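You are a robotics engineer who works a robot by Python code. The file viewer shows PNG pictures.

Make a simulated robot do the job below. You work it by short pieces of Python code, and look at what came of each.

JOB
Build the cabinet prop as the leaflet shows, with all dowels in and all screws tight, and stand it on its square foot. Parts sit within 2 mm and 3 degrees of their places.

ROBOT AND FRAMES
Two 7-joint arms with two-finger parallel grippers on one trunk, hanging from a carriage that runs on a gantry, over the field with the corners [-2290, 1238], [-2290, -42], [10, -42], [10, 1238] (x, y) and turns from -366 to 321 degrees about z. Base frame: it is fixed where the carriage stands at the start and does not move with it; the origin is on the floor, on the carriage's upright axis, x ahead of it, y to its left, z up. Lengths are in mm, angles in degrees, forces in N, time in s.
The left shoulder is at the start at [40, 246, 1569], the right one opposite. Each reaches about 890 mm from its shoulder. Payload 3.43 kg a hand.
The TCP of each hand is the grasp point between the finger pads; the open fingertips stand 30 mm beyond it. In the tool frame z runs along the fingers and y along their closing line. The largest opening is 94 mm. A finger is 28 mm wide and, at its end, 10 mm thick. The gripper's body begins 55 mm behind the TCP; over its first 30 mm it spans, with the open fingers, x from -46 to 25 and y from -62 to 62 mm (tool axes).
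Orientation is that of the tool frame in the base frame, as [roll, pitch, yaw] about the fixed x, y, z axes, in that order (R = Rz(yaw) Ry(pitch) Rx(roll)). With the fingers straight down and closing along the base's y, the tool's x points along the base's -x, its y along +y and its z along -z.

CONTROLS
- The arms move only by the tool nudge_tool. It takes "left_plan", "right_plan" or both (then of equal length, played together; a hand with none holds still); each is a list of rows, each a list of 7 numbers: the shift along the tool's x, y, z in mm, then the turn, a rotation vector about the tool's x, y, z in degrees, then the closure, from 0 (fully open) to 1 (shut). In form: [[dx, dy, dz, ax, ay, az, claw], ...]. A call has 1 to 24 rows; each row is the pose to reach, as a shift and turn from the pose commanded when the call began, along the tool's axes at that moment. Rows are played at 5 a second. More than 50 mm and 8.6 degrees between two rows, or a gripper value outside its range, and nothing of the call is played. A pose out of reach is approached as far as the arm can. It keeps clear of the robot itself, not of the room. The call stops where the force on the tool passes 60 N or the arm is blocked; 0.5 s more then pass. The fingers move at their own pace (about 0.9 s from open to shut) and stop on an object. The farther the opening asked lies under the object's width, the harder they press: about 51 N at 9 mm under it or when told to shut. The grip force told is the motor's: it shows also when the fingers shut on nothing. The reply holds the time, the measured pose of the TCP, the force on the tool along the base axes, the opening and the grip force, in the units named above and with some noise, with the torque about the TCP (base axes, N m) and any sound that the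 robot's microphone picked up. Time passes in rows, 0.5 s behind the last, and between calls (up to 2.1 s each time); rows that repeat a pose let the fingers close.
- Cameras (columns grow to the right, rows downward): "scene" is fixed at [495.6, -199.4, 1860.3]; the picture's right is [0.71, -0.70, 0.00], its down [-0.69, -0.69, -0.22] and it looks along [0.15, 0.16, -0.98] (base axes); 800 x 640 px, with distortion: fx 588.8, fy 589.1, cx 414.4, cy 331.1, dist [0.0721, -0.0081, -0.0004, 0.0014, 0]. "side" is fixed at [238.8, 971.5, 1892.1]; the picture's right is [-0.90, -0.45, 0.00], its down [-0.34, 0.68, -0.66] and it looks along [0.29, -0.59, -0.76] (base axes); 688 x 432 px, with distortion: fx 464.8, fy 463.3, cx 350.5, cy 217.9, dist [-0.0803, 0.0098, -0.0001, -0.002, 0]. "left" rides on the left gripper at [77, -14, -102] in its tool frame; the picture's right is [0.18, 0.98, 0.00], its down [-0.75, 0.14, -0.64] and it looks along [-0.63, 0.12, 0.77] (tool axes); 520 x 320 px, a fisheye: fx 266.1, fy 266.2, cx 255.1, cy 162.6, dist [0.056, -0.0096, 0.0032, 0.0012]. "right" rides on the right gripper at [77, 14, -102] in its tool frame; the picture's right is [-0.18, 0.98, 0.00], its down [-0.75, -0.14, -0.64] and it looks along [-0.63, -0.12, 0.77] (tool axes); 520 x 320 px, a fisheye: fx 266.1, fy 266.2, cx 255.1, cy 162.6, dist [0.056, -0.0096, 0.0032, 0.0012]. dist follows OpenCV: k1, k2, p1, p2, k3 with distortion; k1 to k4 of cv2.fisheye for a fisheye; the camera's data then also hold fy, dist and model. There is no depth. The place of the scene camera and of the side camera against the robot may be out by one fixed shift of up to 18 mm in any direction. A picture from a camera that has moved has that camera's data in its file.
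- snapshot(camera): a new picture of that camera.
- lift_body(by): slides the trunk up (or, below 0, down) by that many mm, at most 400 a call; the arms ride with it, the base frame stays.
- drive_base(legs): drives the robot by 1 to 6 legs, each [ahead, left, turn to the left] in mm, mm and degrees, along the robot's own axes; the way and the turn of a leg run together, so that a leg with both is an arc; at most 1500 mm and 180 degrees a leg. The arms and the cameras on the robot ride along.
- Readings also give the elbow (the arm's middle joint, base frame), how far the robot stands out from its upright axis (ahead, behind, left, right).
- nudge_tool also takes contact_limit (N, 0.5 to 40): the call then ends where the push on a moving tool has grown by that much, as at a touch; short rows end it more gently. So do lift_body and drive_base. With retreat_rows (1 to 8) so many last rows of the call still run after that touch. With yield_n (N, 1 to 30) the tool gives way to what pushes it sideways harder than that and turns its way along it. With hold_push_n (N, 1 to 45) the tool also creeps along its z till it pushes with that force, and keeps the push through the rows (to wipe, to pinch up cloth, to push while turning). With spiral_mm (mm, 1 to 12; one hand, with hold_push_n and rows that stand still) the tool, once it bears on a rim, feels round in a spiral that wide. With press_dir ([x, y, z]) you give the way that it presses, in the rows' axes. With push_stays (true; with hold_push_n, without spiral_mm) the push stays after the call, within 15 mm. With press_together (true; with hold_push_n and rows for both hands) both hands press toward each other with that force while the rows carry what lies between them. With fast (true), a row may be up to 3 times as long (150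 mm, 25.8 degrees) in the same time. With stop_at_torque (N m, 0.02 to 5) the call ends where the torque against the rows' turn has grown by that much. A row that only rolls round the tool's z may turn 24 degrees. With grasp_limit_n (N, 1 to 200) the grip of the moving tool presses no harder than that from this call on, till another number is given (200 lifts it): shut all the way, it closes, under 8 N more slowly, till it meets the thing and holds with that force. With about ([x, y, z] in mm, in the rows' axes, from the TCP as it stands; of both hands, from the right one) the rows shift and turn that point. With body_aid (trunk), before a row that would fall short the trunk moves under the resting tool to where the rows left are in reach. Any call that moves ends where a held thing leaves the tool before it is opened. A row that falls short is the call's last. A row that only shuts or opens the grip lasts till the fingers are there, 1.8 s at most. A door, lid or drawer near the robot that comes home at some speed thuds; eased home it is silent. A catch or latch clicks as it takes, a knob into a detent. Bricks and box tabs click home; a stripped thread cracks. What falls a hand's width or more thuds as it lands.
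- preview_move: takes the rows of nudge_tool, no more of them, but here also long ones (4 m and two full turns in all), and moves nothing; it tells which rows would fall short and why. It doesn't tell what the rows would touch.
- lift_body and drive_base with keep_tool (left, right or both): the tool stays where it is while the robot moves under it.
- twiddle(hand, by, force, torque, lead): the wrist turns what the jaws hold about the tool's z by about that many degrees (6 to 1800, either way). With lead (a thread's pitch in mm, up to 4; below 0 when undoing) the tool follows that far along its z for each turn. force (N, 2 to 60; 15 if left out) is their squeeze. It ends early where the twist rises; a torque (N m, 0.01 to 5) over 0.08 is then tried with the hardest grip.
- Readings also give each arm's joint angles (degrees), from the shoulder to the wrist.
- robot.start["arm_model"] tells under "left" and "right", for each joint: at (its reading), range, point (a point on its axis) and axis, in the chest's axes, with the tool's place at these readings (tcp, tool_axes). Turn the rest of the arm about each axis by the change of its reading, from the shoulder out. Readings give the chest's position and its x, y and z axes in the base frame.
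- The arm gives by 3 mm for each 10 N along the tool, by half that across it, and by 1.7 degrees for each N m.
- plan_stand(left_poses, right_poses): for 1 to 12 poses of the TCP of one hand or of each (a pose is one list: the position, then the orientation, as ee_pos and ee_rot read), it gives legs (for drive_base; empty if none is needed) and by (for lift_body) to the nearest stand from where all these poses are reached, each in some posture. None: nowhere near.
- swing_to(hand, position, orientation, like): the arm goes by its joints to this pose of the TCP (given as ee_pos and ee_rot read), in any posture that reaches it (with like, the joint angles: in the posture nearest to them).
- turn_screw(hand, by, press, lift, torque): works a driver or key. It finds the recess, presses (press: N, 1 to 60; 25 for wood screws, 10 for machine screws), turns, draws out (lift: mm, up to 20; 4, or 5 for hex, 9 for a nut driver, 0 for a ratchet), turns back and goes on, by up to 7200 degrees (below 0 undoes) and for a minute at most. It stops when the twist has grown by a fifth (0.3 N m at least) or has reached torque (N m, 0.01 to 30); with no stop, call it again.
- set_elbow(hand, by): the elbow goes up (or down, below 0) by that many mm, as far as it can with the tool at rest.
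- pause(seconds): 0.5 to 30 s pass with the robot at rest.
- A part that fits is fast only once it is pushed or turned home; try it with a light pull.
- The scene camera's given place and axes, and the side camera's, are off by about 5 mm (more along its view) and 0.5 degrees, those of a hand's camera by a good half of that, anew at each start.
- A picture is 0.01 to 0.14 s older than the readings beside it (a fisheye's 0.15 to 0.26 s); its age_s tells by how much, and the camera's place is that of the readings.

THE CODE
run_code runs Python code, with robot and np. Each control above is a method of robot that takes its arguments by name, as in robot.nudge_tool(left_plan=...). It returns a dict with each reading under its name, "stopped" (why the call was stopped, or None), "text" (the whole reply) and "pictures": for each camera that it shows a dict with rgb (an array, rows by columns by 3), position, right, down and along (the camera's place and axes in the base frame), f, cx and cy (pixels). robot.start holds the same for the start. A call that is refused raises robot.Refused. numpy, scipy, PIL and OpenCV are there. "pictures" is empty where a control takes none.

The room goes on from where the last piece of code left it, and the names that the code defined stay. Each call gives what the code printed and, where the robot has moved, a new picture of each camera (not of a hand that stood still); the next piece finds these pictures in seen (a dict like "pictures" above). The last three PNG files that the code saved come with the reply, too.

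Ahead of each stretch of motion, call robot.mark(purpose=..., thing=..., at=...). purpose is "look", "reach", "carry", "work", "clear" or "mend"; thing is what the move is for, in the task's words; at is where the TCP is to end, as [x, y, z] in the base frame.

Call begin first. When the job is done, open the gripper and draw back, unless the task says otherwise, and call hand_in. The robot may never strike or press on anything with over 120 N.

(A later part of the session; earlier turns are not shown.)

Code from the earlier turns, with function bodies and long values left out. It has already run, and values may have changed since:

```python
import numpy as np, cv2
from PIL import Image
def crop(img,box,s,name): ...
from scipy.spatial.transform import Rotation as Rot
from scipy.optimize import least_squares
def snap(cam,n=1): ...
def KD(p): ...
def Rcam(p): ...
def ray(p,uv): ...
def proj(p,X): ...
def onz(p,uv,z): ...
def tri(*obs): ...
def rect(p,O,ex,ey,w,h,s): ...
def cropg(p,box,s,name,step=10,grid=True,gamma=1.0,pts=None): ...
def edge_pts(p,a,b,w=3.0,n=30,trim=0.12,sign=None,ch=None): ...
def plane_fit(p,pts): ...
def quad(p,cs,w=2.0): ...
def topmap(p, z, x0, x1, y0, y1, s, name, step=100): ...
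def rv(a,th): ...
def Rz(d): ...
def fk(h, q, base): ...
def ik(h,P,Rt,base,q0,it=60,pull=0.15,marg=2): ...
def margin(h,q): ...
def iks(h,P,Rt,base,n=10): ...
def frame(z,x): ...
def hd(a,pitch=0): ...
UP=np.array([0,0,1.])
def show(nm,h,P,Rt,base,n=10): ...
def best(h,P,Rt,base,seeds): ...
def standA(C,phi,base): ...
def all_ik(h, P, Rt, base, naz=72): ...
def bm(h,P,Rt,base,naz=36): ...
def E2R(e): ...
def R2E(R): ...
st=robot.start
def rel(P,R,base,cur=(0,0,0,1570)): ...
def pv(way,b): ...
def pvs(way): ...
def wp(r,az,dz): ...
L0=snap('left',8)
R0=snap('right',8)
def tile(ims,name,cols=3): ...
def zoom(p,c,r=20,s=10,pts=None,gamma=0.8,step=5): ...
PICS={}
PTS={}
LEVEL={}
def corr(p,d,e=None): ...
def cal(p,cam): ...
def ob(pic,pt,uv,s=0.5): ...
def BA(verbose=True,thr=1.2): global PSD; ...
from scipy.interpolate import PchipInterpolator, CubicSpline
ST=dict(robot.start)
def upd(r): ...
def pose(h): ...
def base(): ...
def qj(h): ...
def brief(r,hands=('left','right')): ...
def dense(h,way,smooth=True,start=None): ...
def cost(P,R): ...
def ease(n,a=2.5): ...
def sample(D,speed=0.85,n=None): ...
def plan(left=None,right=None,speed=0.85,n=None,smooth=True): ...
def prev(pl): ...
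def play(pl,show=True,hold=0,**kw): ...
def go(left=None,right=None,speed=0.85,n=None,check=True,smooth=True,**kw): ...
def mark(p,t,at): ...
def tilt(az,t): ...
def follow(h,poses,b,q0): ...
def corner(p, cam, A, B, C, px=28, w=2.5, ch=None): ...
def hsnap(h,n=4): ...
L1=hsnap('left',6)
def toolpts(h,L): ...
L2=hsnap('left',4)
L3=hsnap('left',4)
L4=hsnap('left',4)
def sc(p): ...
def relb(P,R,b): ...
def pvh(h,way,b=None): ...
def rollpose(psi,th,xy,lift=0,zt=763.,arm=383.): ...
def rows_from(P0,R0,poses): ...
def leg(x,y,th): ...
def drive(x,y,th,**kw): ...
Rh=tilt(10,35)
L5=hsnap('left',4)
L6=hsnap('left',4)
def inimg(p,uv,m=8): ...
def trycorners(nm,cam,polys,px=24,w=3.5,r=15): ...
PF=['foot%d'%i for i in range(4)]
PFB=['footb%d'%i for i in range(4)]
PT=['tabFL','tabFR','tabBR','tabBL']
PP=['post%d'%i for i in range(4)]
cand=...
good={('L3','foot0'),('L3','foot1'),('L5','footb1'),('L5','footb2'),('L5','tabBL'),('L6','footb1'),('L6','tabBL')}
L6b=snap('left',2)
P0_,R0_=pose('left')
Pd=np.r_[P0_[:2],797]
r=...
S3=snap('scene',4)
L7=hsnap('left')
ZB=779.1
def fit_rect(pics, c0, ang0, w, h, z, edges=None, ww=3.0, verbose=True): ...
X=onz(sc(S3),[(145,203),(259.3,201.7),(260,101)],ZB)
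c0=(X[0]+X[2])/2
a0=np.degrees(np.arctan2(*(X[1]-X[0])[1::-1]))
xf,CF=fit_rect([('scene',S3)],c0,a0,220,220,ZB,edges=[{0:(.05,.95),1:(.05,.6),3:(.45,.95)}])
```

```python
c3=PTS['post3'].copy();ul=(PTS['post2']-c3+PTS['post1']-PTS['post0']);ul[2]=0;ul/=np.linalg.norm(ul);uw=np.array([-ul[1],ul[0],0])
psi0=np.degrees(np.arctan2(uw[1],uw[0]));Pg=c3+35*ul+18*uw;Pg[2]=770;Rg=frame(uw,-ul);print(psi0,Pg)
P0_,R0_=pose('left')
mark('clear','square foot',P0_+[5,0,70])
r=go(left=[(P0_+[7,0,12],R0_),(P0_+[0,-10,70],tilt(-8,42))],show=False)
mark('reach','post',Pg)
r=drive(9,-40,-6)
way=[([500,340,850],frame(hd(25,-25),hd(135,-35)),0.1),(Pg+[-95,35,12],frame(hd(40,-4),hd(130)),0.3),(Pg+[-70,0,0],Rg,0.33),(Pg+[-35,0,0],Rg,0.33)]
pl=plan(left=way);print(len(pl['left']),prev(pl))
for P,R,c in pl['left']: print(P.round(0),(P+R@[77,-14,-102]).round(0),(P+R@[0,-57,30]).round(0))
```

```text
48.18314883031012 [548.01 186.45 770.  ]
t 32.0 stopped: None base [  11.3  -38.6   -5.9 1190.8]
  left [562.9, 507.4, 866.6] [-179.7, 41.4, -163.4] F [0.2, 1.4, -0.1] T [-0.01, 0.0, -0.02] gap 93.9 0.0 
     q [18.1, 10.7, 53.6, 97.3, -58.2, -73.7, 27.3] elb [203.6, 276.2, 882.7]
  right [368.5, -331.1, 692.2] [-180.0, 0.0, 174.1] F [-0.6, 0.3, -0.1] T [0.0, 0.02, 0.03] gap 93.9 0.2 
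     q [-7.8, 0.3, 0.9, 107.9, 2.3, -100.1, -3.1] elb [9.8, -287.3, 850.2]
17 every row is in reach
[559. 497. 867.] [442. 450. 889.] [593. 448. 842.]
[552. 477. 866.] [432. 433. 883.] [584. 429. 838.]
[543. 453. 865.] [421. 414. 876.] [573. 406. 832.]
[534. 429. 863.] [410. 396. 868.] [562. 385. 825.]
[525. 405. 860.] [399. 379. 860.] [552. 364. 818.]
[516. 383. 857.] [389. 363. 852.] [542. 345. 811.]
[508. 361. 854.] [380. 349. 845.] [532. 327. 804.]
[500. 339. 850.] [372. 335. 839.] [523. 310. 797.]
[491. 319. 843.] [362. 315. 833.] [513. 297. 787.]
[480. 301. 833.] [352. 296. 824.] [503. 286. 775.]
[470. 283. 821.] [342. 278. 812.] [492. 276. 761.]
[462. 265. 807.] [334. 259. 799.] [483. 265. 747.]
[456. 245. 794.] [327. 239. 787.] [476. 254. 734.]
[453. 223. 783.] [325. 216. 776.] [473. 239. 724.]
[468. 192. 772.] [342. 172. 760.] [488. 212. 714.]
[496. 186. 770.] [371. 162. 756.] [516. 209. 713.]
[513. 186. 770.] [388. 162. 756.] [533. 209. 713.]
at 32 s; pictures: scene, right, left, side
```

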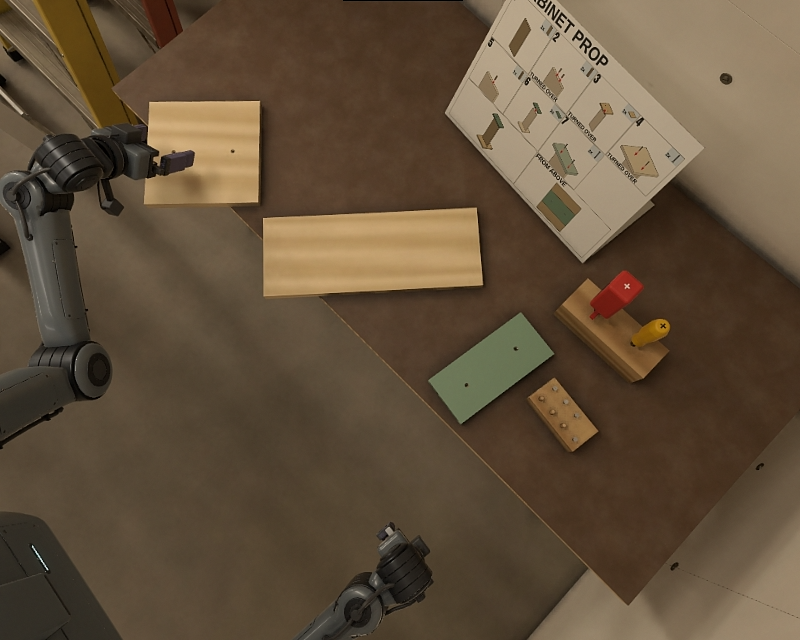

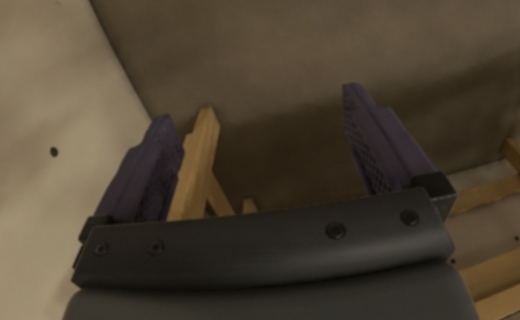

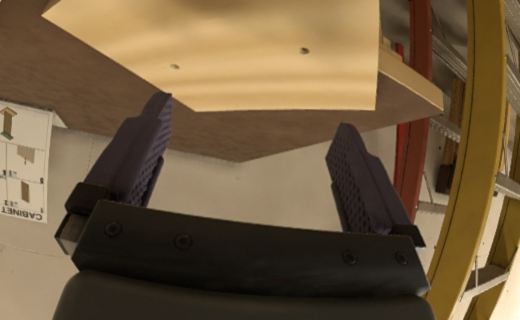

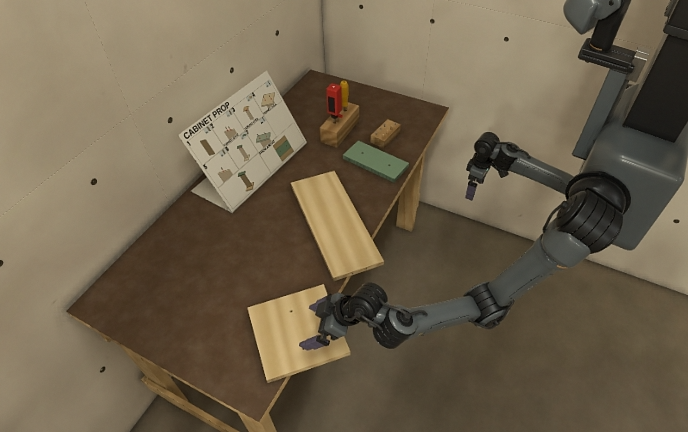

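```python
L8=hsnap('left');S4=snap('scene',4);D4=snap('side',4)
def rollpose(psi,th,xy,lift=0,zt=761.,arm=385.):
    x=hd(psi+90)*np.cos(np.radians(th))+UP*np.sin(np.radians(th))
    return np.r_[xy,zt+arm*np.sin(np.radians(th))+9*np.cos(np.radians(th))+lift],frame(hd(psi),x)
raise_way=[rollpose(45,15,(560,200)),rollpose(38,30,(580,215)),rollpose(28,45,(600,230)),rollpose(15,60,(625,235)),rollpose(0,75,(635,230)),rollpose(-9,81,(632,228)),rollpose(-18,86,(628,225)),rollpose(-35,90,(620,220))]
t=pvh('left',[w[:2] for w in way]+[(Pg,Rg)]+raise_way);print(t)
if 'every' in t: r=play(pl)
```

```text
every row is in reach
t 35.8 stopped: None base [  11.3  -38.8   -5.8 1190.2]
  left [512.8, 185.2, 770.5] [90.1, 0.1, 138.1] F [-0.4, 0.3, -0.3] T [-0.01, -0.04, -0.02] gap 63.2 0.2 
     q [1.0, -9.3, -23.7, 76.2, 79.2, 9.7, -82.7] elb [100.7, 129.9, 858.2]
  * left joints allow a turn about the tool's z of : [90.0, -10.0]
at 36 s; pictures: scene, left, side
```

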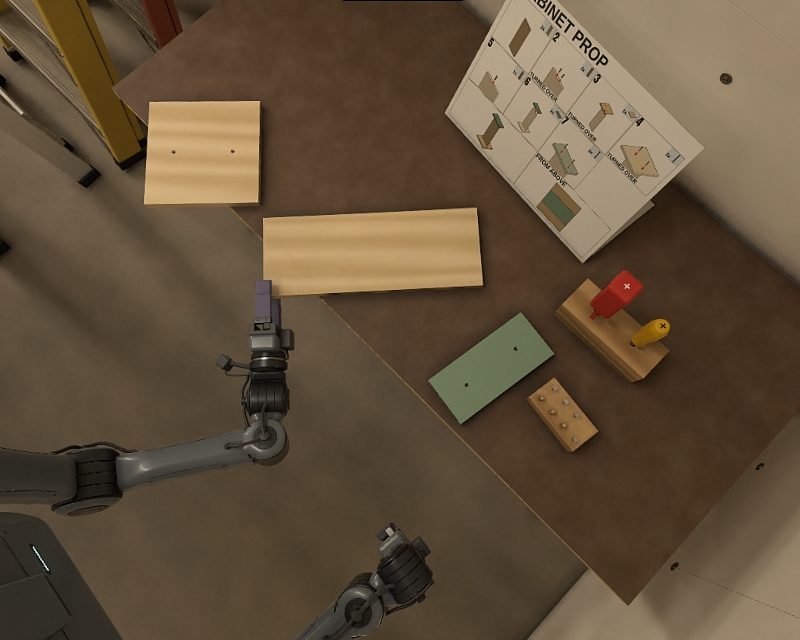

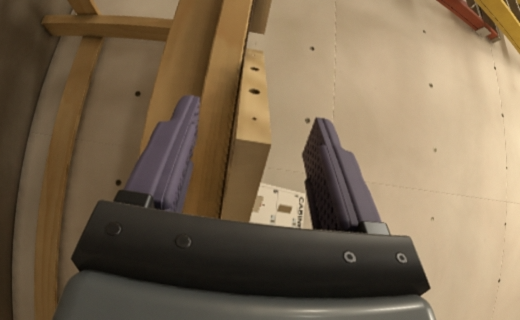

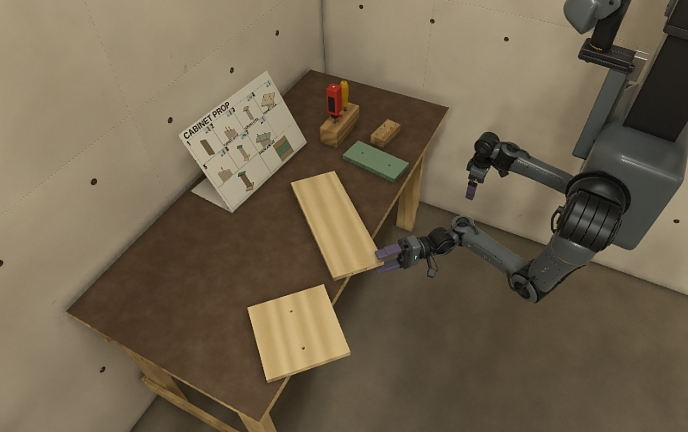

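```python
L9=hsnap('left',8);S5=snap('scene',4);D5=snap('side',4)
q=cal(L9,'left')
dz=np.array([0,0,-18.])
cropg(L9,(215,20,305,165),7,'a.png',step=5,gamma=0.8,pts=proj(q,[PTS['post3'],PTS['post0'],PTS['post3']+dz,PTS['post0']+dz]+[(PTS['post3']+PTS['post0'])/2+dz/2+uw*k for k in(-57,-21,21,57)]))
tips=[[x,y,30] for x in(-14,14) for y in (31.6,41.6)]
tile([zoom(S5,(263,300),30,10,pts=proj(cal(S5,'scene'),toolpts('left',tips))),zoom(D5,(385,258),30,10,pts=proj(cal(D5,'side'),toolpts('left',tips)))],'b.png',2)
```

```text
at 36 s; pictures: a.png, b.png
```

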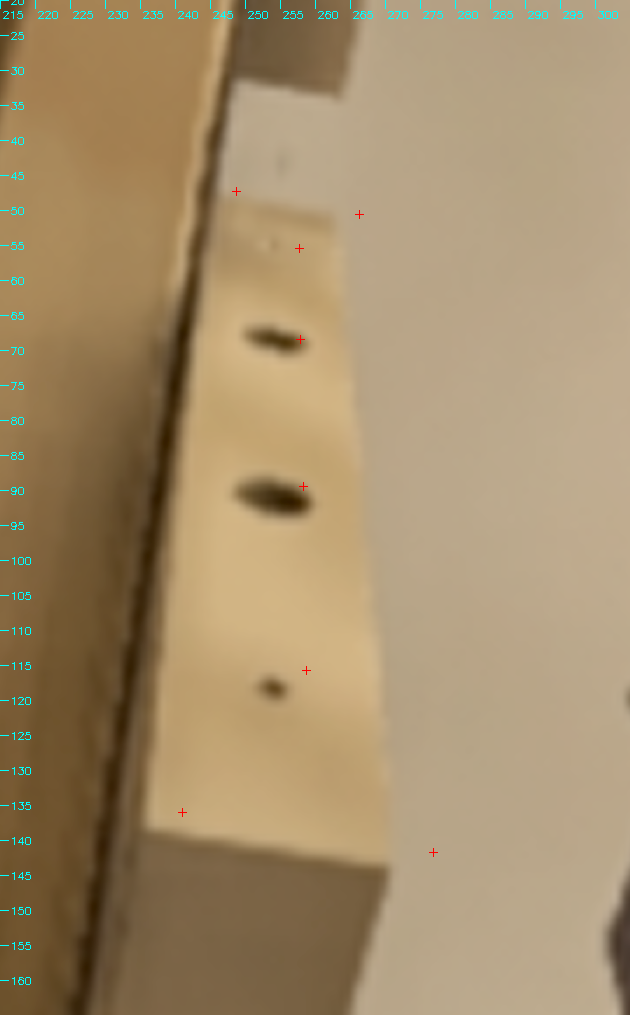

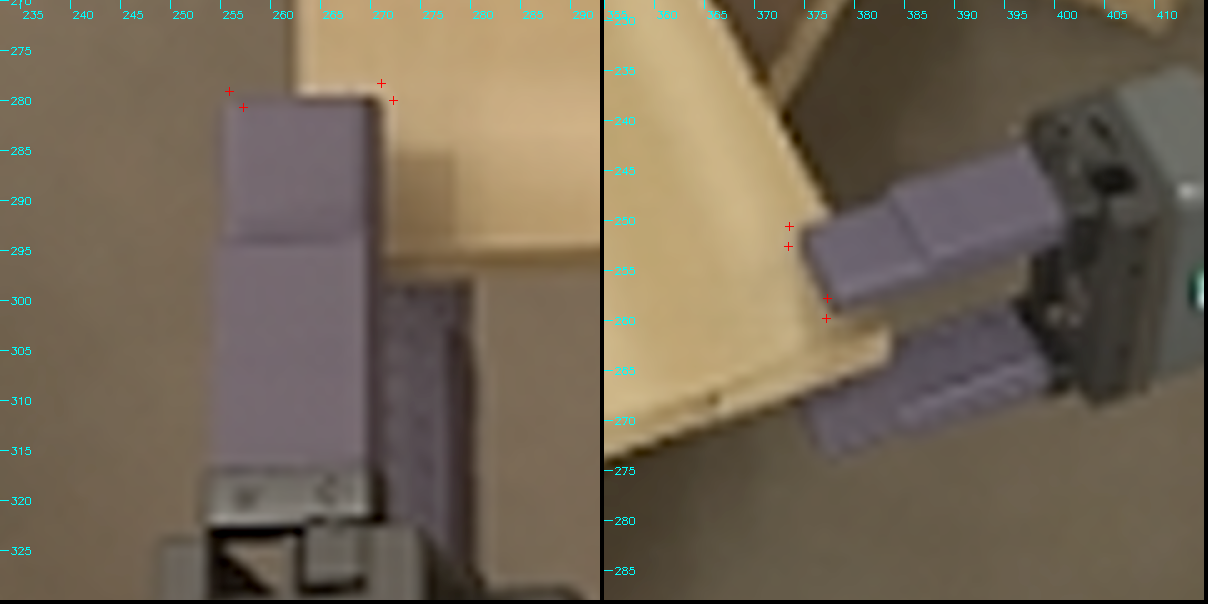

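```python
r=upd(robot.pause(seconds=0.5));brief(r,['left'])
L10=hsnap('left',8)
print(L9['position'],L10['position'],L10['age_s'])
q=cal(L10,'left')
g=ST['left_finger_gap']/2
fing=toolpts('left',[[x,y,z] for x in(-14,14) for y in (-g,g) for z in (30,0)])
a=cropg(L10,(160,20,360,205),5,None,step=10,gamma=0.8,pts=np.r_[proj(q,[PTS['post3'],PTS['post0'],PTS['post3']+dz,PTS['post0']+dz]),proj(q,fing)])
Image.fromarray(a).save('a.png')
print(np.abs(L9['flt']-L10['flt']).mean(), cv2.phaseCorrelate(L9['flt'][30:160,220:290].mean(2),L10['flt'][30:160,220:290].mean(2)))
```

```text
t 36.3 stopped: None base [  11.3  -38.8   -5.8 1190.2]
  left [512.8, 185.6, 770.6] [90.1, 0.1, 138.0] F [-0.2, -0.1, -0.6] T [0.0, 0.03, -0.02] gap 63.2 0.1 
     q [1.0, -9.3, -23.7, 76.4, 79.1, 9.6, -82.7] elb [102.3, 133.2, 856.0]
  * left_mean force : [0.53, 0.38, -0.08]
  * right_mean force : [-0.03, -0.34, -0.13]
[385.8 162.1 754.9] [387.6 161.1 756.6] 0.217
1.4102649238782052 ((0.26981378097384834, -0.5970791153490467), 0.861968343678646)
at 36 s; pictures: scene, side, a.png
```

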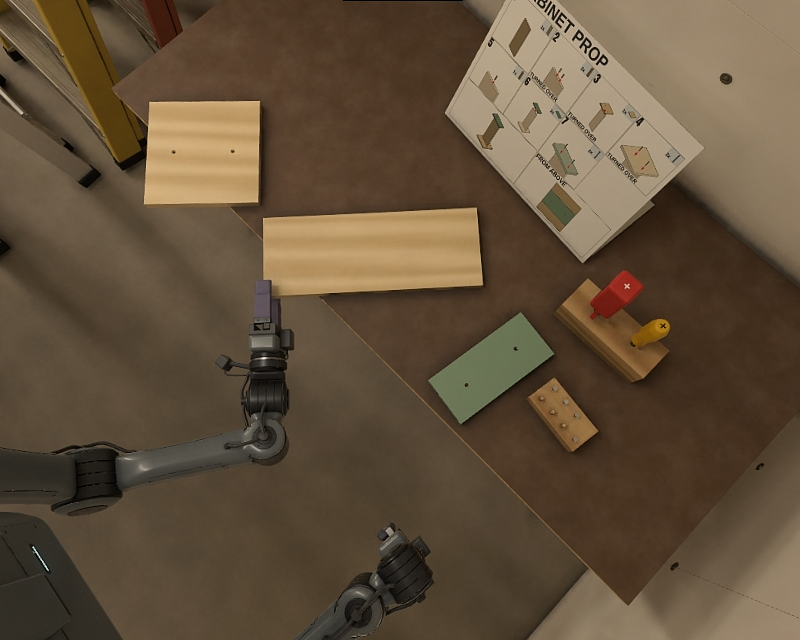

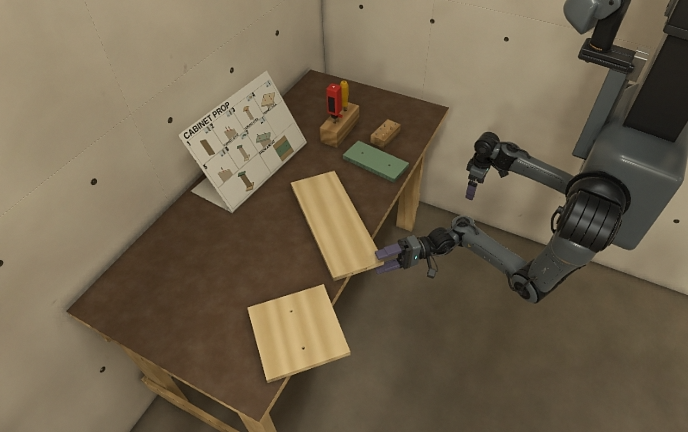

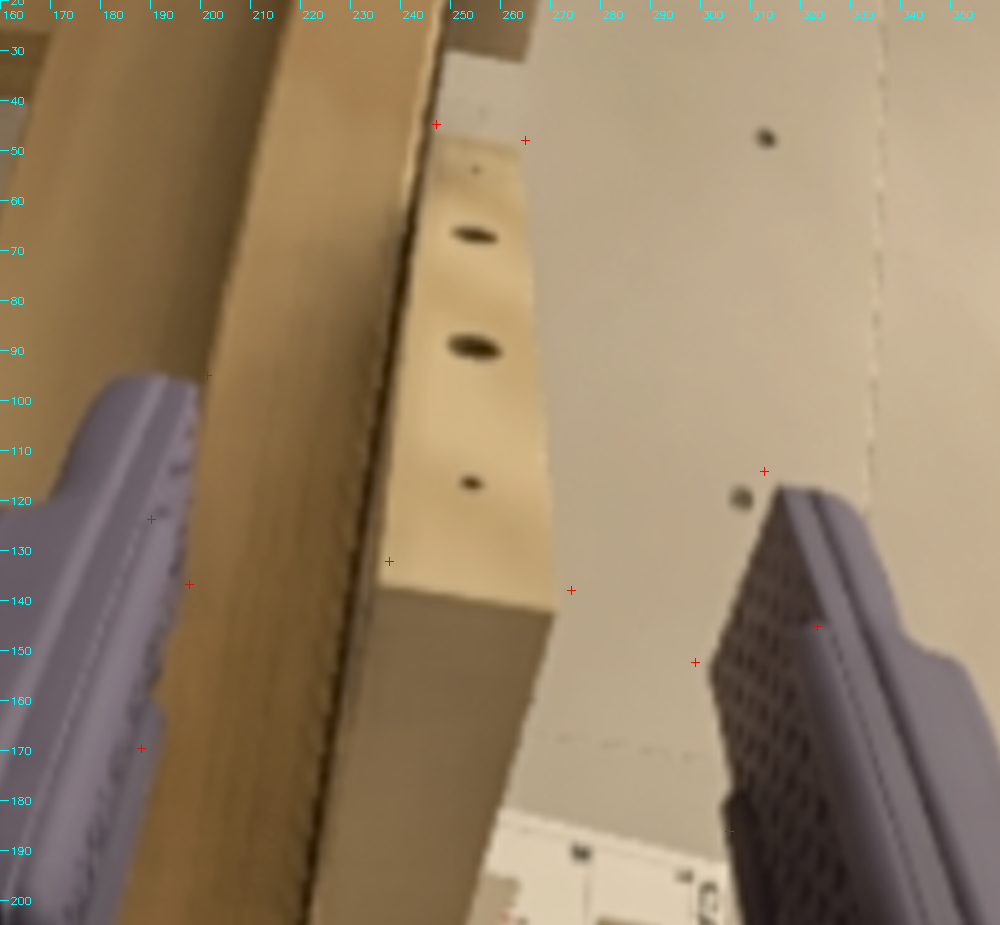

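```python
L0['P'],L0['R']=np.array(st['left_ee_pos']),E2R(st['left_ee_rot']);R0['P'],R0['R']=np.array(st['right_ee_pos']),E2R(st['right_ee_rot'])
Ls=[L0,L1,L2,L3,L4,L5,L6,L7,L8,L9,L10]
mp=np.array([p['R'].T@(p['position']-p['P']) for p in Ls]);mr=Rot.from_matrix([p['R'].T@Rcam(p) for p in Ls])
print(mp.mean(0),mp.std(0));M=mr.mean();print(M.as_matrix().T.round(4).tolist(),np.degrees((M.inv()*mr).as_rotvec()).std(0))
mir=np.diag([1,-1,1.])
MOUNT={'left':(mp.mean(0),M.as_matrix()),'right':(mir@mp.mean(0),mir@M.as_matrix()@np.diag([-1,1,1.]))}
print(MOUNT['right'],R0['R'].T@Rcam(R0))
def repose(p,h):
    if 'raw' not in p: p['raw']=(p['position'].copy(),Rcam(p))
    t,Rm=MOUNT[h];R2=p['raw'][1]@Rm.T
    R=Rot.from_matrix([p['R'],R2]).mean(weights=[0.65,0.35]).as_matrix()
    P=0.85*p['P']+0.15*(p['raw'][0]-R@t)
    p['Pf'],p['Rf']=P,R;p['position']=P+R@t;p['right'],p['down'],p['along']=(R@Rm).T;return p
for p in Ls: repose(p,'left')
repose(R0,'right')
def hsnap(h,n=4):
    p=snap(h,n);p['P'],p['R']=pose(h);p['q']=qj(h);p['base']=base();p['gap']=ST[h+'_finger_gap'];return repose(p,h)
PICS.update(L8=('left',L8),L10=('left',L10),S5=('scene',S5),D4=('side',D4))
cs5=quad(S5,proj(sc(S5),CF),2.0);csD=quad(D4,proj(cal(D4,'side'),CF),2.0)
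PFC=['footc%d'%i for i in range(4)]
for i,n in enumerate(PFC): PTS[n]=CF[i].copy();LEVEL[n]='board';ob('S5',n,cs5[i],.25)
print(cs5-proj(sc(S5),CF))
del PICS['D4']
o,ims=trycorners('L8','left',[PFC,PT])
cs10=quad(L10,[(270.7,142.3),(235.6,136.8),(246,46.5),(263.3,49.5)],1.5);print(cs10)
tile(ims+[zoom(L10,c,15,7,pts=[c]) for c in cs10],'a.png',6)
```

```text
[  77.23  -14.39 -101.91] [1.22 0.81 0.45]
[[0.1843, 0.9829, -0.0004], [-0.7533, 0.141, -0.6423], [-0.6313, 0.1187, 0.7664]] [0.06 0.08 0.08]
(array([  77.23,   14.39, -101.91]), array([[-0.18, -0.75, -0.63],
       [ 0.98, -0.14, -0.12],
       [ 0.  , -0.64,  0.77]])) [[-0.18 -0.75 -0.63]
 [ 0.98 -0.14 -0.12]
 [-0.   -0.64  0.77]]
[[-0.42 -0.26]
 [-0.25  0.58]
 [ 0.33  0.28]
 [ 0.27  0.06]]
[[271.92 142.3 ]
 [235.52 136.58]
 [245.46  45.9 ]
 [264.18  49.35]]
at 36 s; pictures: a.png
```

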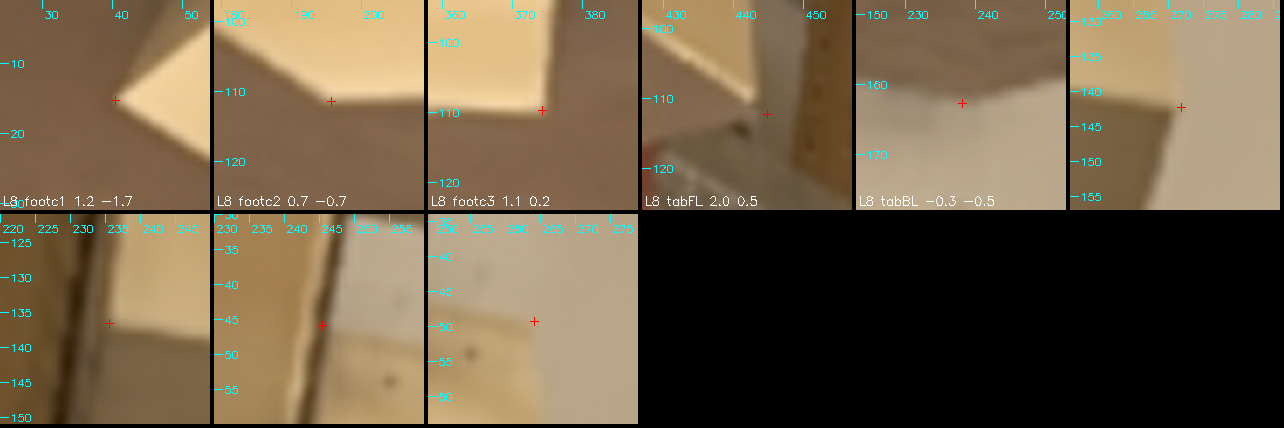

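```python
for nm,n,uv in o:
    if n!='tabFL': ob(nm,n,uv,.35)
ob('L10','post3',(270.9,142.3),.4);ob('L10','post0',(263.7,49.4),.6)
BA()
q=cal(L10,'left')
def onplane(q,uv,P0,n):
    d=ray(q,uv);return q['position']+d*(((np.array(P0)-q['position'])@n)/(d@n))[:,None]
def blob(p,c,r=6,dark=True):
    img=p['flt'].mean(2);x0,y0=int(round(c[0])),int(round(c[1]))
    rx,ry=(r,r) if np.isscalar(r) else r
    w=img[y0-ry:y0+ry+1,x0-rx:x0+rx+1];bg=np.median(np.r_[w[0],w[-1],w[:,0],w[:,-1]]);d=(bg-w) if dark else (w-bg)
    m=np.clip((d/d.max()-0.2)/0.3,0,1);yy,xx=np.mgrid[y0-ry:y0+ry+1,x0-rx:x0+rx+1]
    return np.array([(m*xx).sum(),(m*yy).sum()])/m.sum()
c3=PTS['post3'].copy();ul=(PTS['post2']-c3+PTS['post1']-PTS['post0']);ul[2]=0;ul/=np.linalg.norm(ul);uw=np.array([-ul[1],ul[0],0])
uv=[(270.9,142.3),(235.5,136.6),blob(L10,(254,116.5),4),blob(L10,(254.8,89.3),8),blob(L10,(254.7,67),7),(255.2,54),(263.7,49.4),(246,46.2)]
X=onplane(q,uv,c3,ul);print(np.c_[(X-c3)@uw,X[:,2]])
print([np.linalg.norm(PTS[PP[i]]-PTS[PP[i-1]]).round(1) for i in range(4)],[np.linalg.norm(PTS[PF[i]]-PTS[PF[i-1]]).round(1) for i in range(4)],np.linalg.norm(PTS['fh1']-PTS['fh2']))
X=onplane(q,[(249.3,88.5),(260.3,90.3),(251.6,116),(256.7,117)],c3,ul);print(X[1,2]-X[0,2],X[3,2]-X[2,2])
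print(c3,PTS['tabFL'],PTS['tabFR'])
```

```text
cost 30.6 n 129 shift [ -0.32 -17.79   1.45] levels {'blk': np.float64(795.9), 'board': np.float64(777.4), 'std': np.float64(831.1), 'table': np.float64(758.6)}
scene [ 17.2   14.48 -12.01  -0.34   0.24   0.27] +- [2.85 2.36 2.07 0.11 0.13 0.08]
side [ 7.96 -9.49  3.64  0.14 -0.12  0.21] +- [2.87 3.02 2.34 0.11 0.11 0.1 ]
left [ 0.41 -4.65 -1.08  0.05 -0.01 -0.28] +- [0.59 0.68 0.98 0.07 0.08 0.07]
right [-0.75 -0.31  2.71 -0.01 -0.15  0.  ] +- [1.46 1.53 1.49 0.17 0.14 0.11]
  S0 rms 0.12 []
  D0 rms 0.26 []
  L0 rms 0.24 []
  R0 rms 0.34 []
  L1 rms 0.23 []
  L3 rms 0.11 []
  L4 rms 0.41 []
  L5 rms 0.1 []
  L6 rms 0.12 []
  S2 rms 0.05 []
  L8 rms 0.21 []
  L10 rms 0.05 []
  S5 rms 0.1 []
[[ -0.28 777.23]
 [ -0.27 759.84]
 [ 21.59 768.76]
 [ 57.9  768.93]
 [102.02 768.79]
 [138.39 768.78]
 [159.92 777.31]
 [159.62 759.39]]
[np.float64(160.5), np.float64(422.2), np.float64(160.2), np.float64(422.1)] [np.float64(220.5), np.float64(221.1), np.float64(220.4), np.float64(220.9)] 115.64124233839772
7.4228400168188955 2.8534638516355244
[510.09 195.92 777.43] [588.89 748.34 758.67] [ 587.72 -653.91  758.6 ]
at 36 s; pictures: none, as the robot has not moved
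```

```python
ZT=759.6;ZB=777.6
Pg=c3+35*ul+18*uw;Pg[2]=769;Rg=frame(uw,-ul)
mark('reach','post',Pg)
pl=plan(left=[(Pg,Rg,0.45)],speed=0.25)
pl['left']+=[(Pg,Rg,0.45),(Pg,Rg,1.0),(Pg,Rg,1.0)]
print(prev(pl));r=play(pl)
```

```text
every row is in reach
t 38.0 stopped: None base [  11.3  -38.8   -5.8 1190.5]
  left [549.4, 186.3, 769.8] [89.9, 0.1, 138.1] F [0.5, -0.5, -0.4] T [0.02, 0.0, 0.02] gap 22.2 51.5 
     q [7.2, -9.9, -22.0, 68.5, 78.4, 8.6, -80.5] elb [135.6, 126.2, 864.1]
  * left_mean force : [0.25, -0.14, -0.35]
  * right_mean force : [-0.19, 0.01, -0.07]
  * left joints allow a turn about the tool's z of : [90.0, 0.0]
at 38 s; pictures: scene, left, side
```

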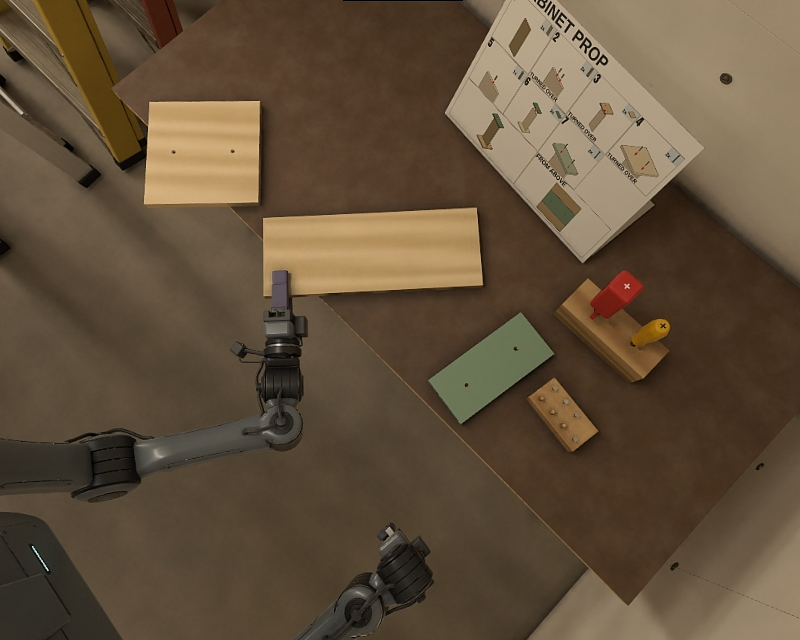

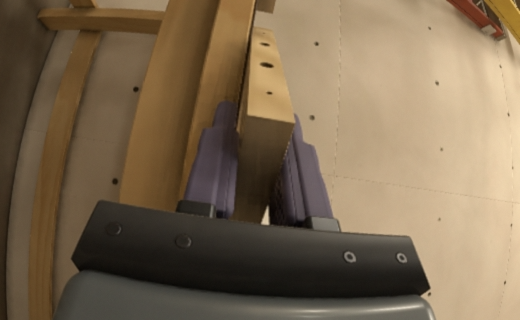

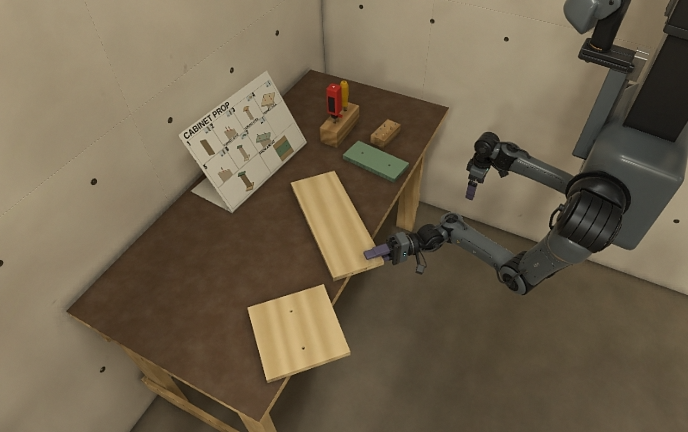

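```python
r=upd(robot.pause(seconds=0.5));brief(r,['left'])
L11=hsnap('left',8)
cropg(L11,(180,15,350,235),5,'a.png',gamma=0.8)
```

```text
t 38.5 stopped: None base [  11.3  -38.8   -5.8 1190.5]
  left [549.4, 186.3, 769.8] [89.9, 0.1, 138.1] F [-0.4, 0.5, 0.4] T [0.2, -0.29, -0.09] gap 22.2 51.2 
     q [7.2, -9.9, -22.0, 68.5, 78.4, 8.6, -80.5] elb [135.6, 126.2, 864.1]
  * left_mean force : [-0.52, 0.57, 0.48]
  * right_mean force : [0.0, 0.13, -0.03]
at 39 s; pictures: scene, side, a.png
```

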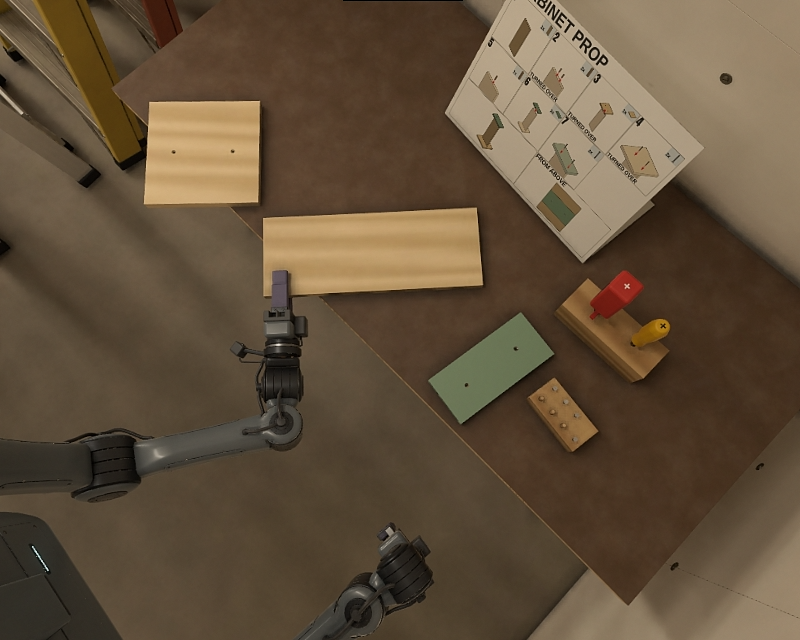

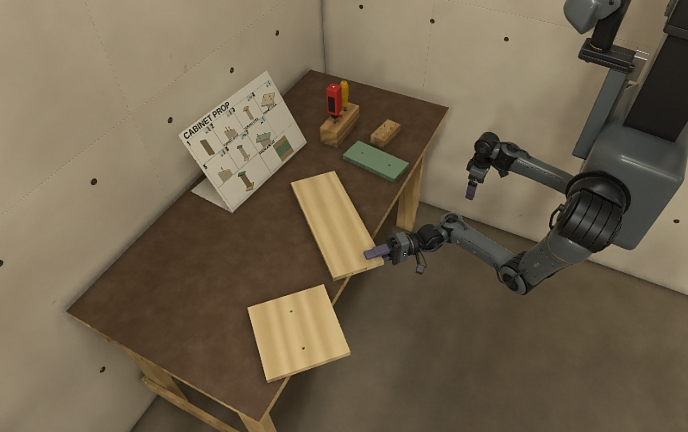

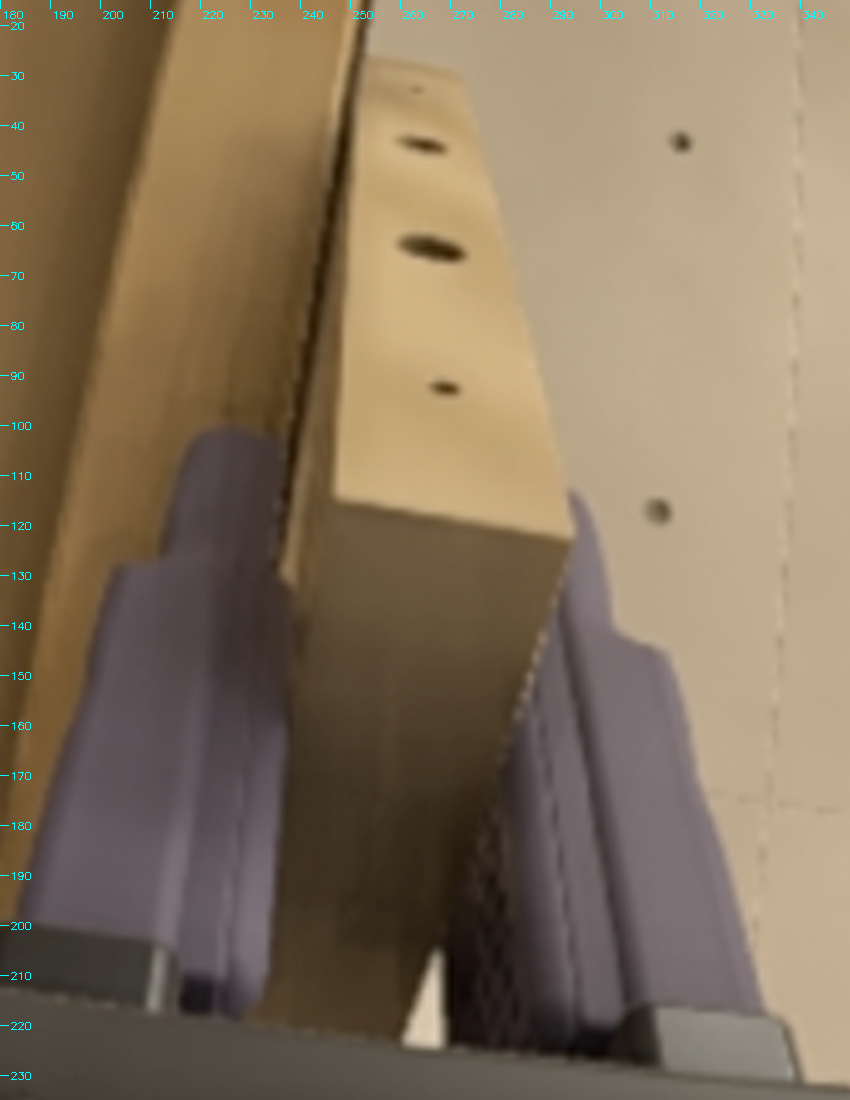

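```python
def toolcam(h):
    t,Rm=MOUNT[h];p=dict(robot.start['pictures'][h]);p['position']=t.copy();p['right'],p['down'],p['along']=Rm.T;return cal(p,h)
PM=np.array([[0,9,-80],[0,-9,-80],[0,0,-58.2],[0,0,-22],[0,0,22],[0,0,58.2]],float)
def postfit(p,x0=(35.7,0,61,0,0,0),sig=(1,1,1,.5,.5,.5),idx=range(6),verbose=True):
    q=toolcam('left');x0=np.array(x0,float)
    def pr(x): return proj(q,x[:3]+PM@Rot.from_rotvec(np.radians(x[3:])).as_matrix().T)
    g=pr(x0);qq=dict(p);qq.update({k:q[k] for k in('position','right','down','along')})
    uv=[]
    def cn(A,B,C):
        a=proj(q,A)[0];off=np.zeros(2)
        for it in range(3):
            ns=[plane_fit(qq,edge_pts(p,a+off,proj(q,X)[0]+off,4 if it==0 else 2,n=14,trim=0.15)) for X in (B,C)]
            d=np.cross(*ns);d*=np.sign(d@(A-q['position']));off=proj(q,q['position']+d/np.linalg.norm(d)*500)[0]-a
        return a+off
    W=x0[:3]+PM@Rot.from_rotvec(np.radians(x0[3:])).as_matrix().T
    uv=[cn(W[0],W[1],W[0]+[-14,0,0]),cn(W[1],W[0],W[1]+[0,0,25])]
    for k,r in zip(range(2,6),[(6,4),(11,6),(9,4),(3,3)]):
        c=blob(p,g[k],(r[0]+1,r[1]+2));uv.append(blob(p,c,r))
    uv=np.array(uv);idx=list(idx);s=np.array([.4,.4,.25,.25,.25,.5])[idx,None]
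    so=least_squares(lambda x:np.r_[((pr(x)-uv)[idx]/s).ravel(),(x-x0)/sig],x0,loss='soft_l1')
    if verbose: print('post in tool',so.x,'res',(pr(so.x)-uv).round(1).tolist())
    return so.x,uv
xp,uv=postfit(L11)
def raise_path(ths,lift=lambda t:0):
    kt=[0,15,30,45,60,75,81,86,90];kpsi=[48.2,45,38,28,15,0,-10,-22,-35];kx=[549.4,560,580,600,625,635,632,627,622];ky=[186.3,200,215,230,235,230,228,225,222]
    f=PchipInterpolator(kt,np.c_[kpsi,kx,ky])
    return [rollpose(f(t)[0],t,f(t)[1:],lift(t),zt=ZT+0.5) for t in ths]
print(pvh('left',raise_path(np.linspace(4,90,24))))
mark('carry','post',[622,222,1145])
r=go(left=raise_path([4,8,12]),speed=0.4,hold=1)
```

```text
post in tool [35.36 -0.   62.05 -0.22  0.07  0.03] res [[0.3, 0.1], [-0.3, -0.0], [0.1, -0.0], [-0.1, 0.0], [-0.2, 0.1], [3.1, -0.9]]
every row is in reach
t 40.3 stopped: None base [  11.3  -38.8   -5.8 1190.2]
  left [555.1, 195.4, 847.9] [90.2, -12.0, 135.8] F [1.2, -1.2, -4.9] T [-0.07, -0.04, -0.2] gap 22.2 51.2 
     q [2.7, -9.7, -19.7, 89.9, 71.2, 5.7, -110.1] elb [111.8, 132.6, 859.7]
  * left joints allow a turn about the tool's z of : [60.0, 0.0]
at 40 s; pictures: scene, left, side
```

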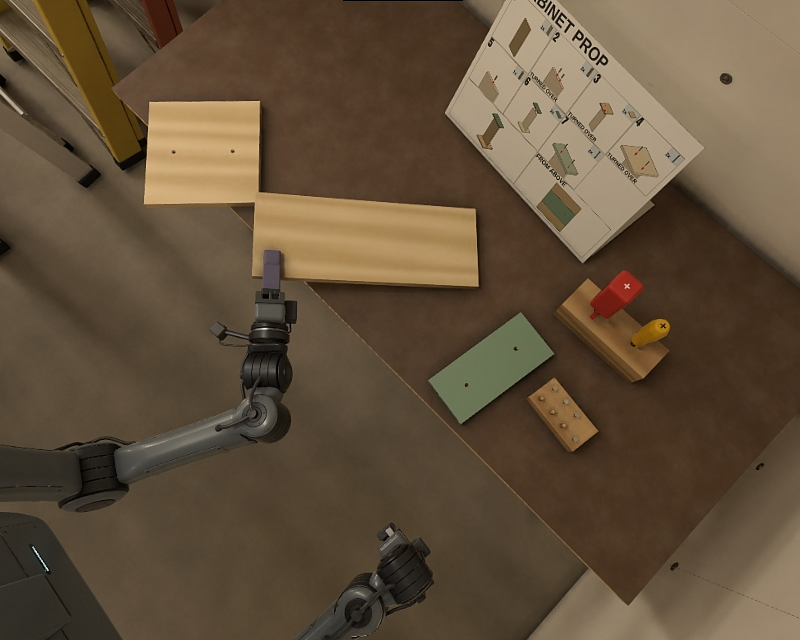

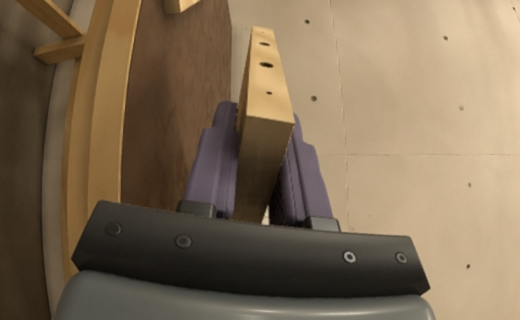

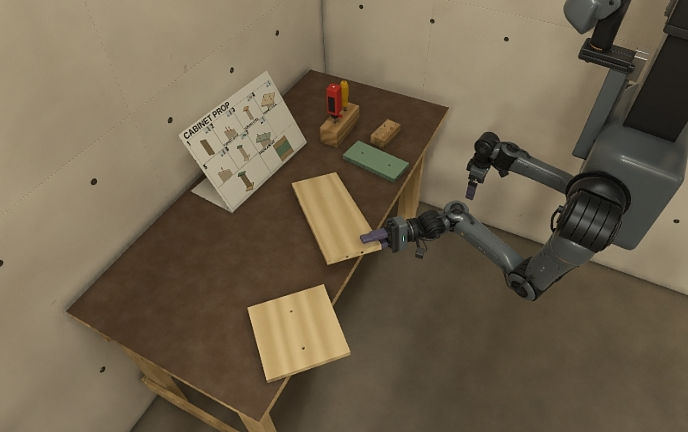

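```python
L12=hsnap('left',8);xp2,uv2=postfit(L12,xp,idx=range(5));print((uv2-uv).round(2))
q=toolcam('left')
cropg(L12,(200,85,330,235),7,'a.png',gamma=0.6,pts=proj(q,[[14,y,z] for y in(-11.1,11.1) for z in(30,0,-18,-35)]))
```

```text
post in tool [35.32 -0.11 62.78 -0.28  0.4   0.01] res [[1.1, 0.1], [0.0, -0.0], [-0.3, -0.0], [-0.1, -0.0], [0.1, 0.0], [0.3, -3.9]]
[[-1.98 -0.05]
 [-1.09  0.13]
 [-0.22 -0.  ]
 [-0.34 -0.17]
 [-0.44 -0.31]
 [ 2.81  2.48]]
at 40 s; pictures: a.png
```

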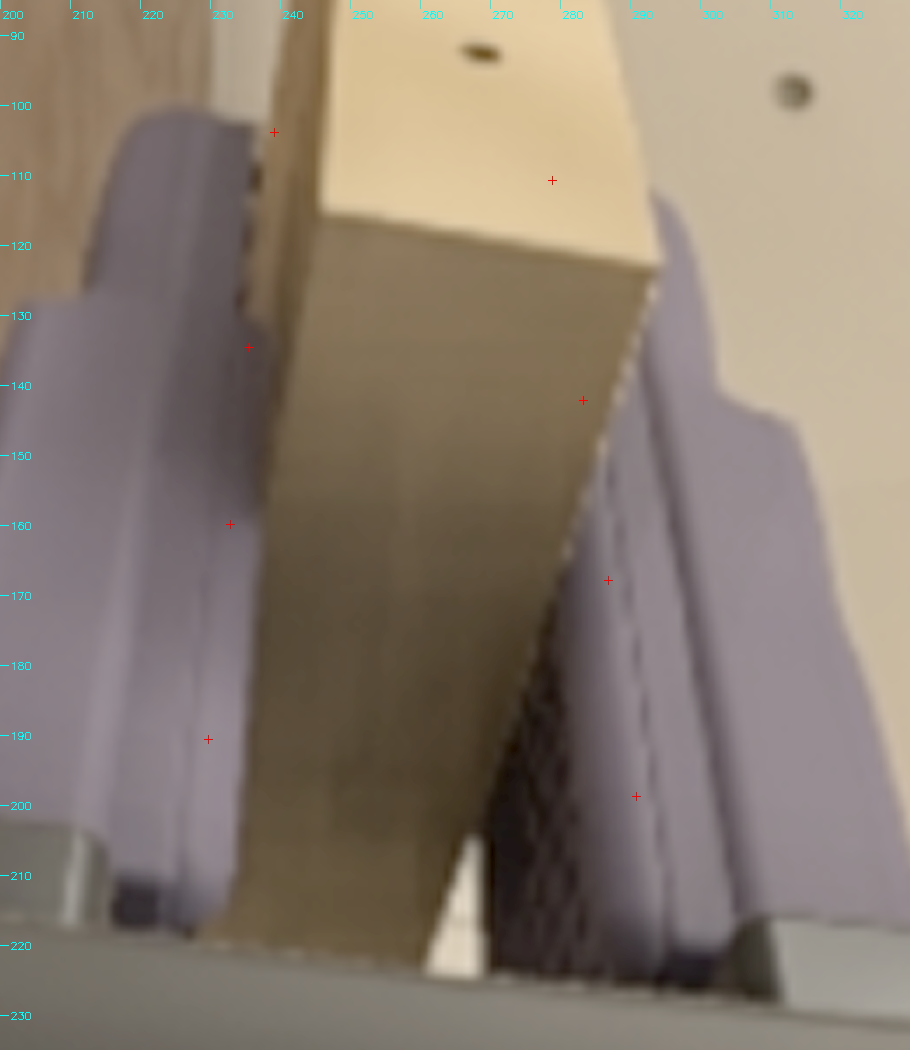

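```python
def raise_path(ths,lift=lambda t:0):
    kt=[0,15,30,45,60,75,81,86,90];kpsi=[48.2,45,38,28,15,0,-10,-22,-35];kx=[549.4,560,580,600,622,632,630,625,619];ky=[186.3,200,215,230,235,230,228,224,221]
    f=PchipInterpolator(kt,np.c_[kpsi,kx,ky])
    return [rollpose(f(t)[0],t,f(t)[1:],lift(t),zt=ZT+0.5) for t in ths]
lf=lambda t:np.interp(t,[30,60,90],[0,4,6])
w=raise_path(np.r_[np.arange(16,80,4),np.arange(80,90.1,2)],lf)
mark('carry','post',w[-1][0])
pl=plan(left=w,speed=0.66);print(len(pl['left']),prev(pl))
if 'every' in prev(pl): r=play(pl,hold=1)
```

```text
23 every row is in reach
t 46.0 stopped: None base [  11.3  -38.8   -5.8 1190.5]
  left [619.0, 220.8, 1150.7] [-164.3, -89.5, -50.6] F [-0.3, -0.3, -8.6] T [0.28, 0.4, 0.03] gap 22.2 51.4 
     q [15.8, 43.5, 13.2, 116.8, -45.2, -10.0, -116.3] elb [191.2, 430.1, 966.0]
  * left joints allow a turn about the tool's z of : [70.0, -300.0]
at 46 s; pictures: scene, left, side
```

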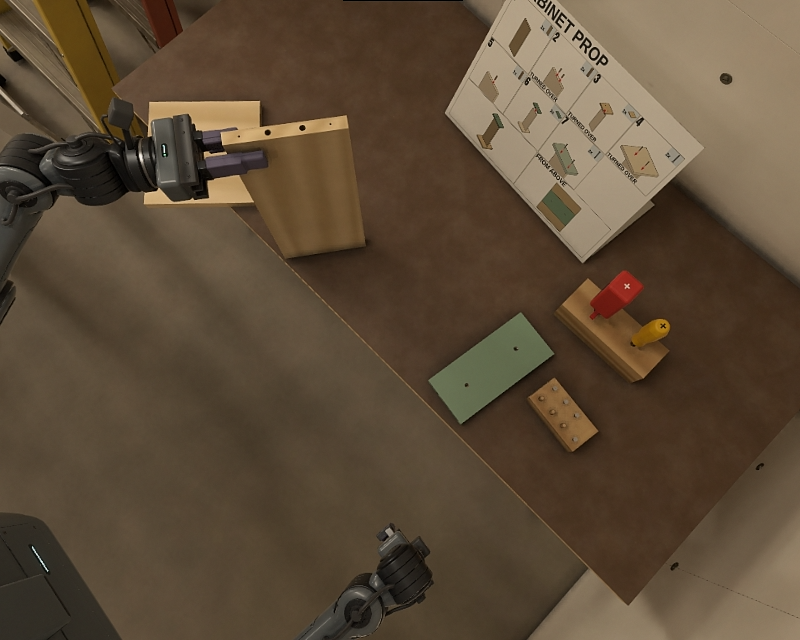

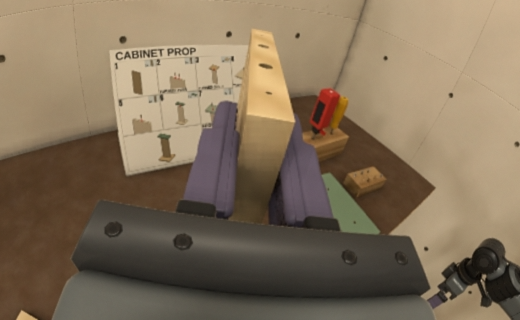

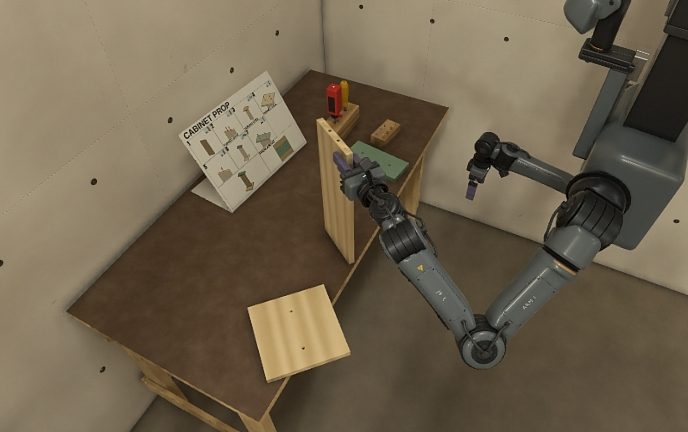

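```python
L13=hsnap('left',8);S6=snap('scene',6);D6=snap('side',6)
xp3,uv3=postfit(L13,xp+[0,0,0,0,1,0],sig=(1.5,1,1.5,.5,2,.5),idx=range(5));print((uv3-uv).round(2))
def postworld(xp,P=None,R=None):
    if P is None: P,R=pose('left')
    return P+R@xp[:3],R@Rot.from_rotvec(np.radians(xp[3:])).as_matrix()
O,Rw=postworld(xp3,L13['Pf'],L13['Rf']);print(O,'\n',Rw.round(4))
def box(O,Rw,L=421): return np.array([O+Rw@[a,b,w] for a in(0,-L) for b in(9,-9) for w in(-80,80)])
B=box(O,Rw);print(B)
H=O+PM[2:]@Rw.T
a=cropg(S6,(210,105,380,270),6,None,gamma=0.8,pts=proj(sc(S6),np.r_[B,H]))
b=cropg(D6,(300,110,380,275),6,None,gamma=0.8,pts=proj(cal(D6,'side'),np.r_[B,H]))
Image.fromarray(np.hstack([a,b])).save('a.png')
```

```text
post in tool [34.07  0.07 63.68 -0.3  -0.37 -0.12] res [[-0.0, 0.2], [-0.3, -0.1], [0.1, 0.0], [0.6, -0.1], [-0.3, 0.1], [-1.5, 7.0]]
[[-0.82 -1.01]
 [-0.37 -0.53]
 [-0.57  0.07]
 [-1.15  1.09]
 [-0.21  1.49]
 [ 4.38 -6.22]]
[ 671.49  184.2  1184.38] 
 [[ 0.01 -0.58  0.82]
 [-0.01 -0.82 -0.58]
 [ 1.   -0.   -0.01]]
[[ 600.92  222.91 1185.51]
 [ 731.7   130.76 1183.24]
 [ 611.29  237.63 1185.52]
 [ 742.07  145.48 1183.24]
 [ 596.1   226.49  764.56]
 [ 726.89  134.34  762.28]
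 [ 606.47  241.2   764.56]
 [ 737.25  149.05  762.28]]
at 46 s; pictures: a.png
```

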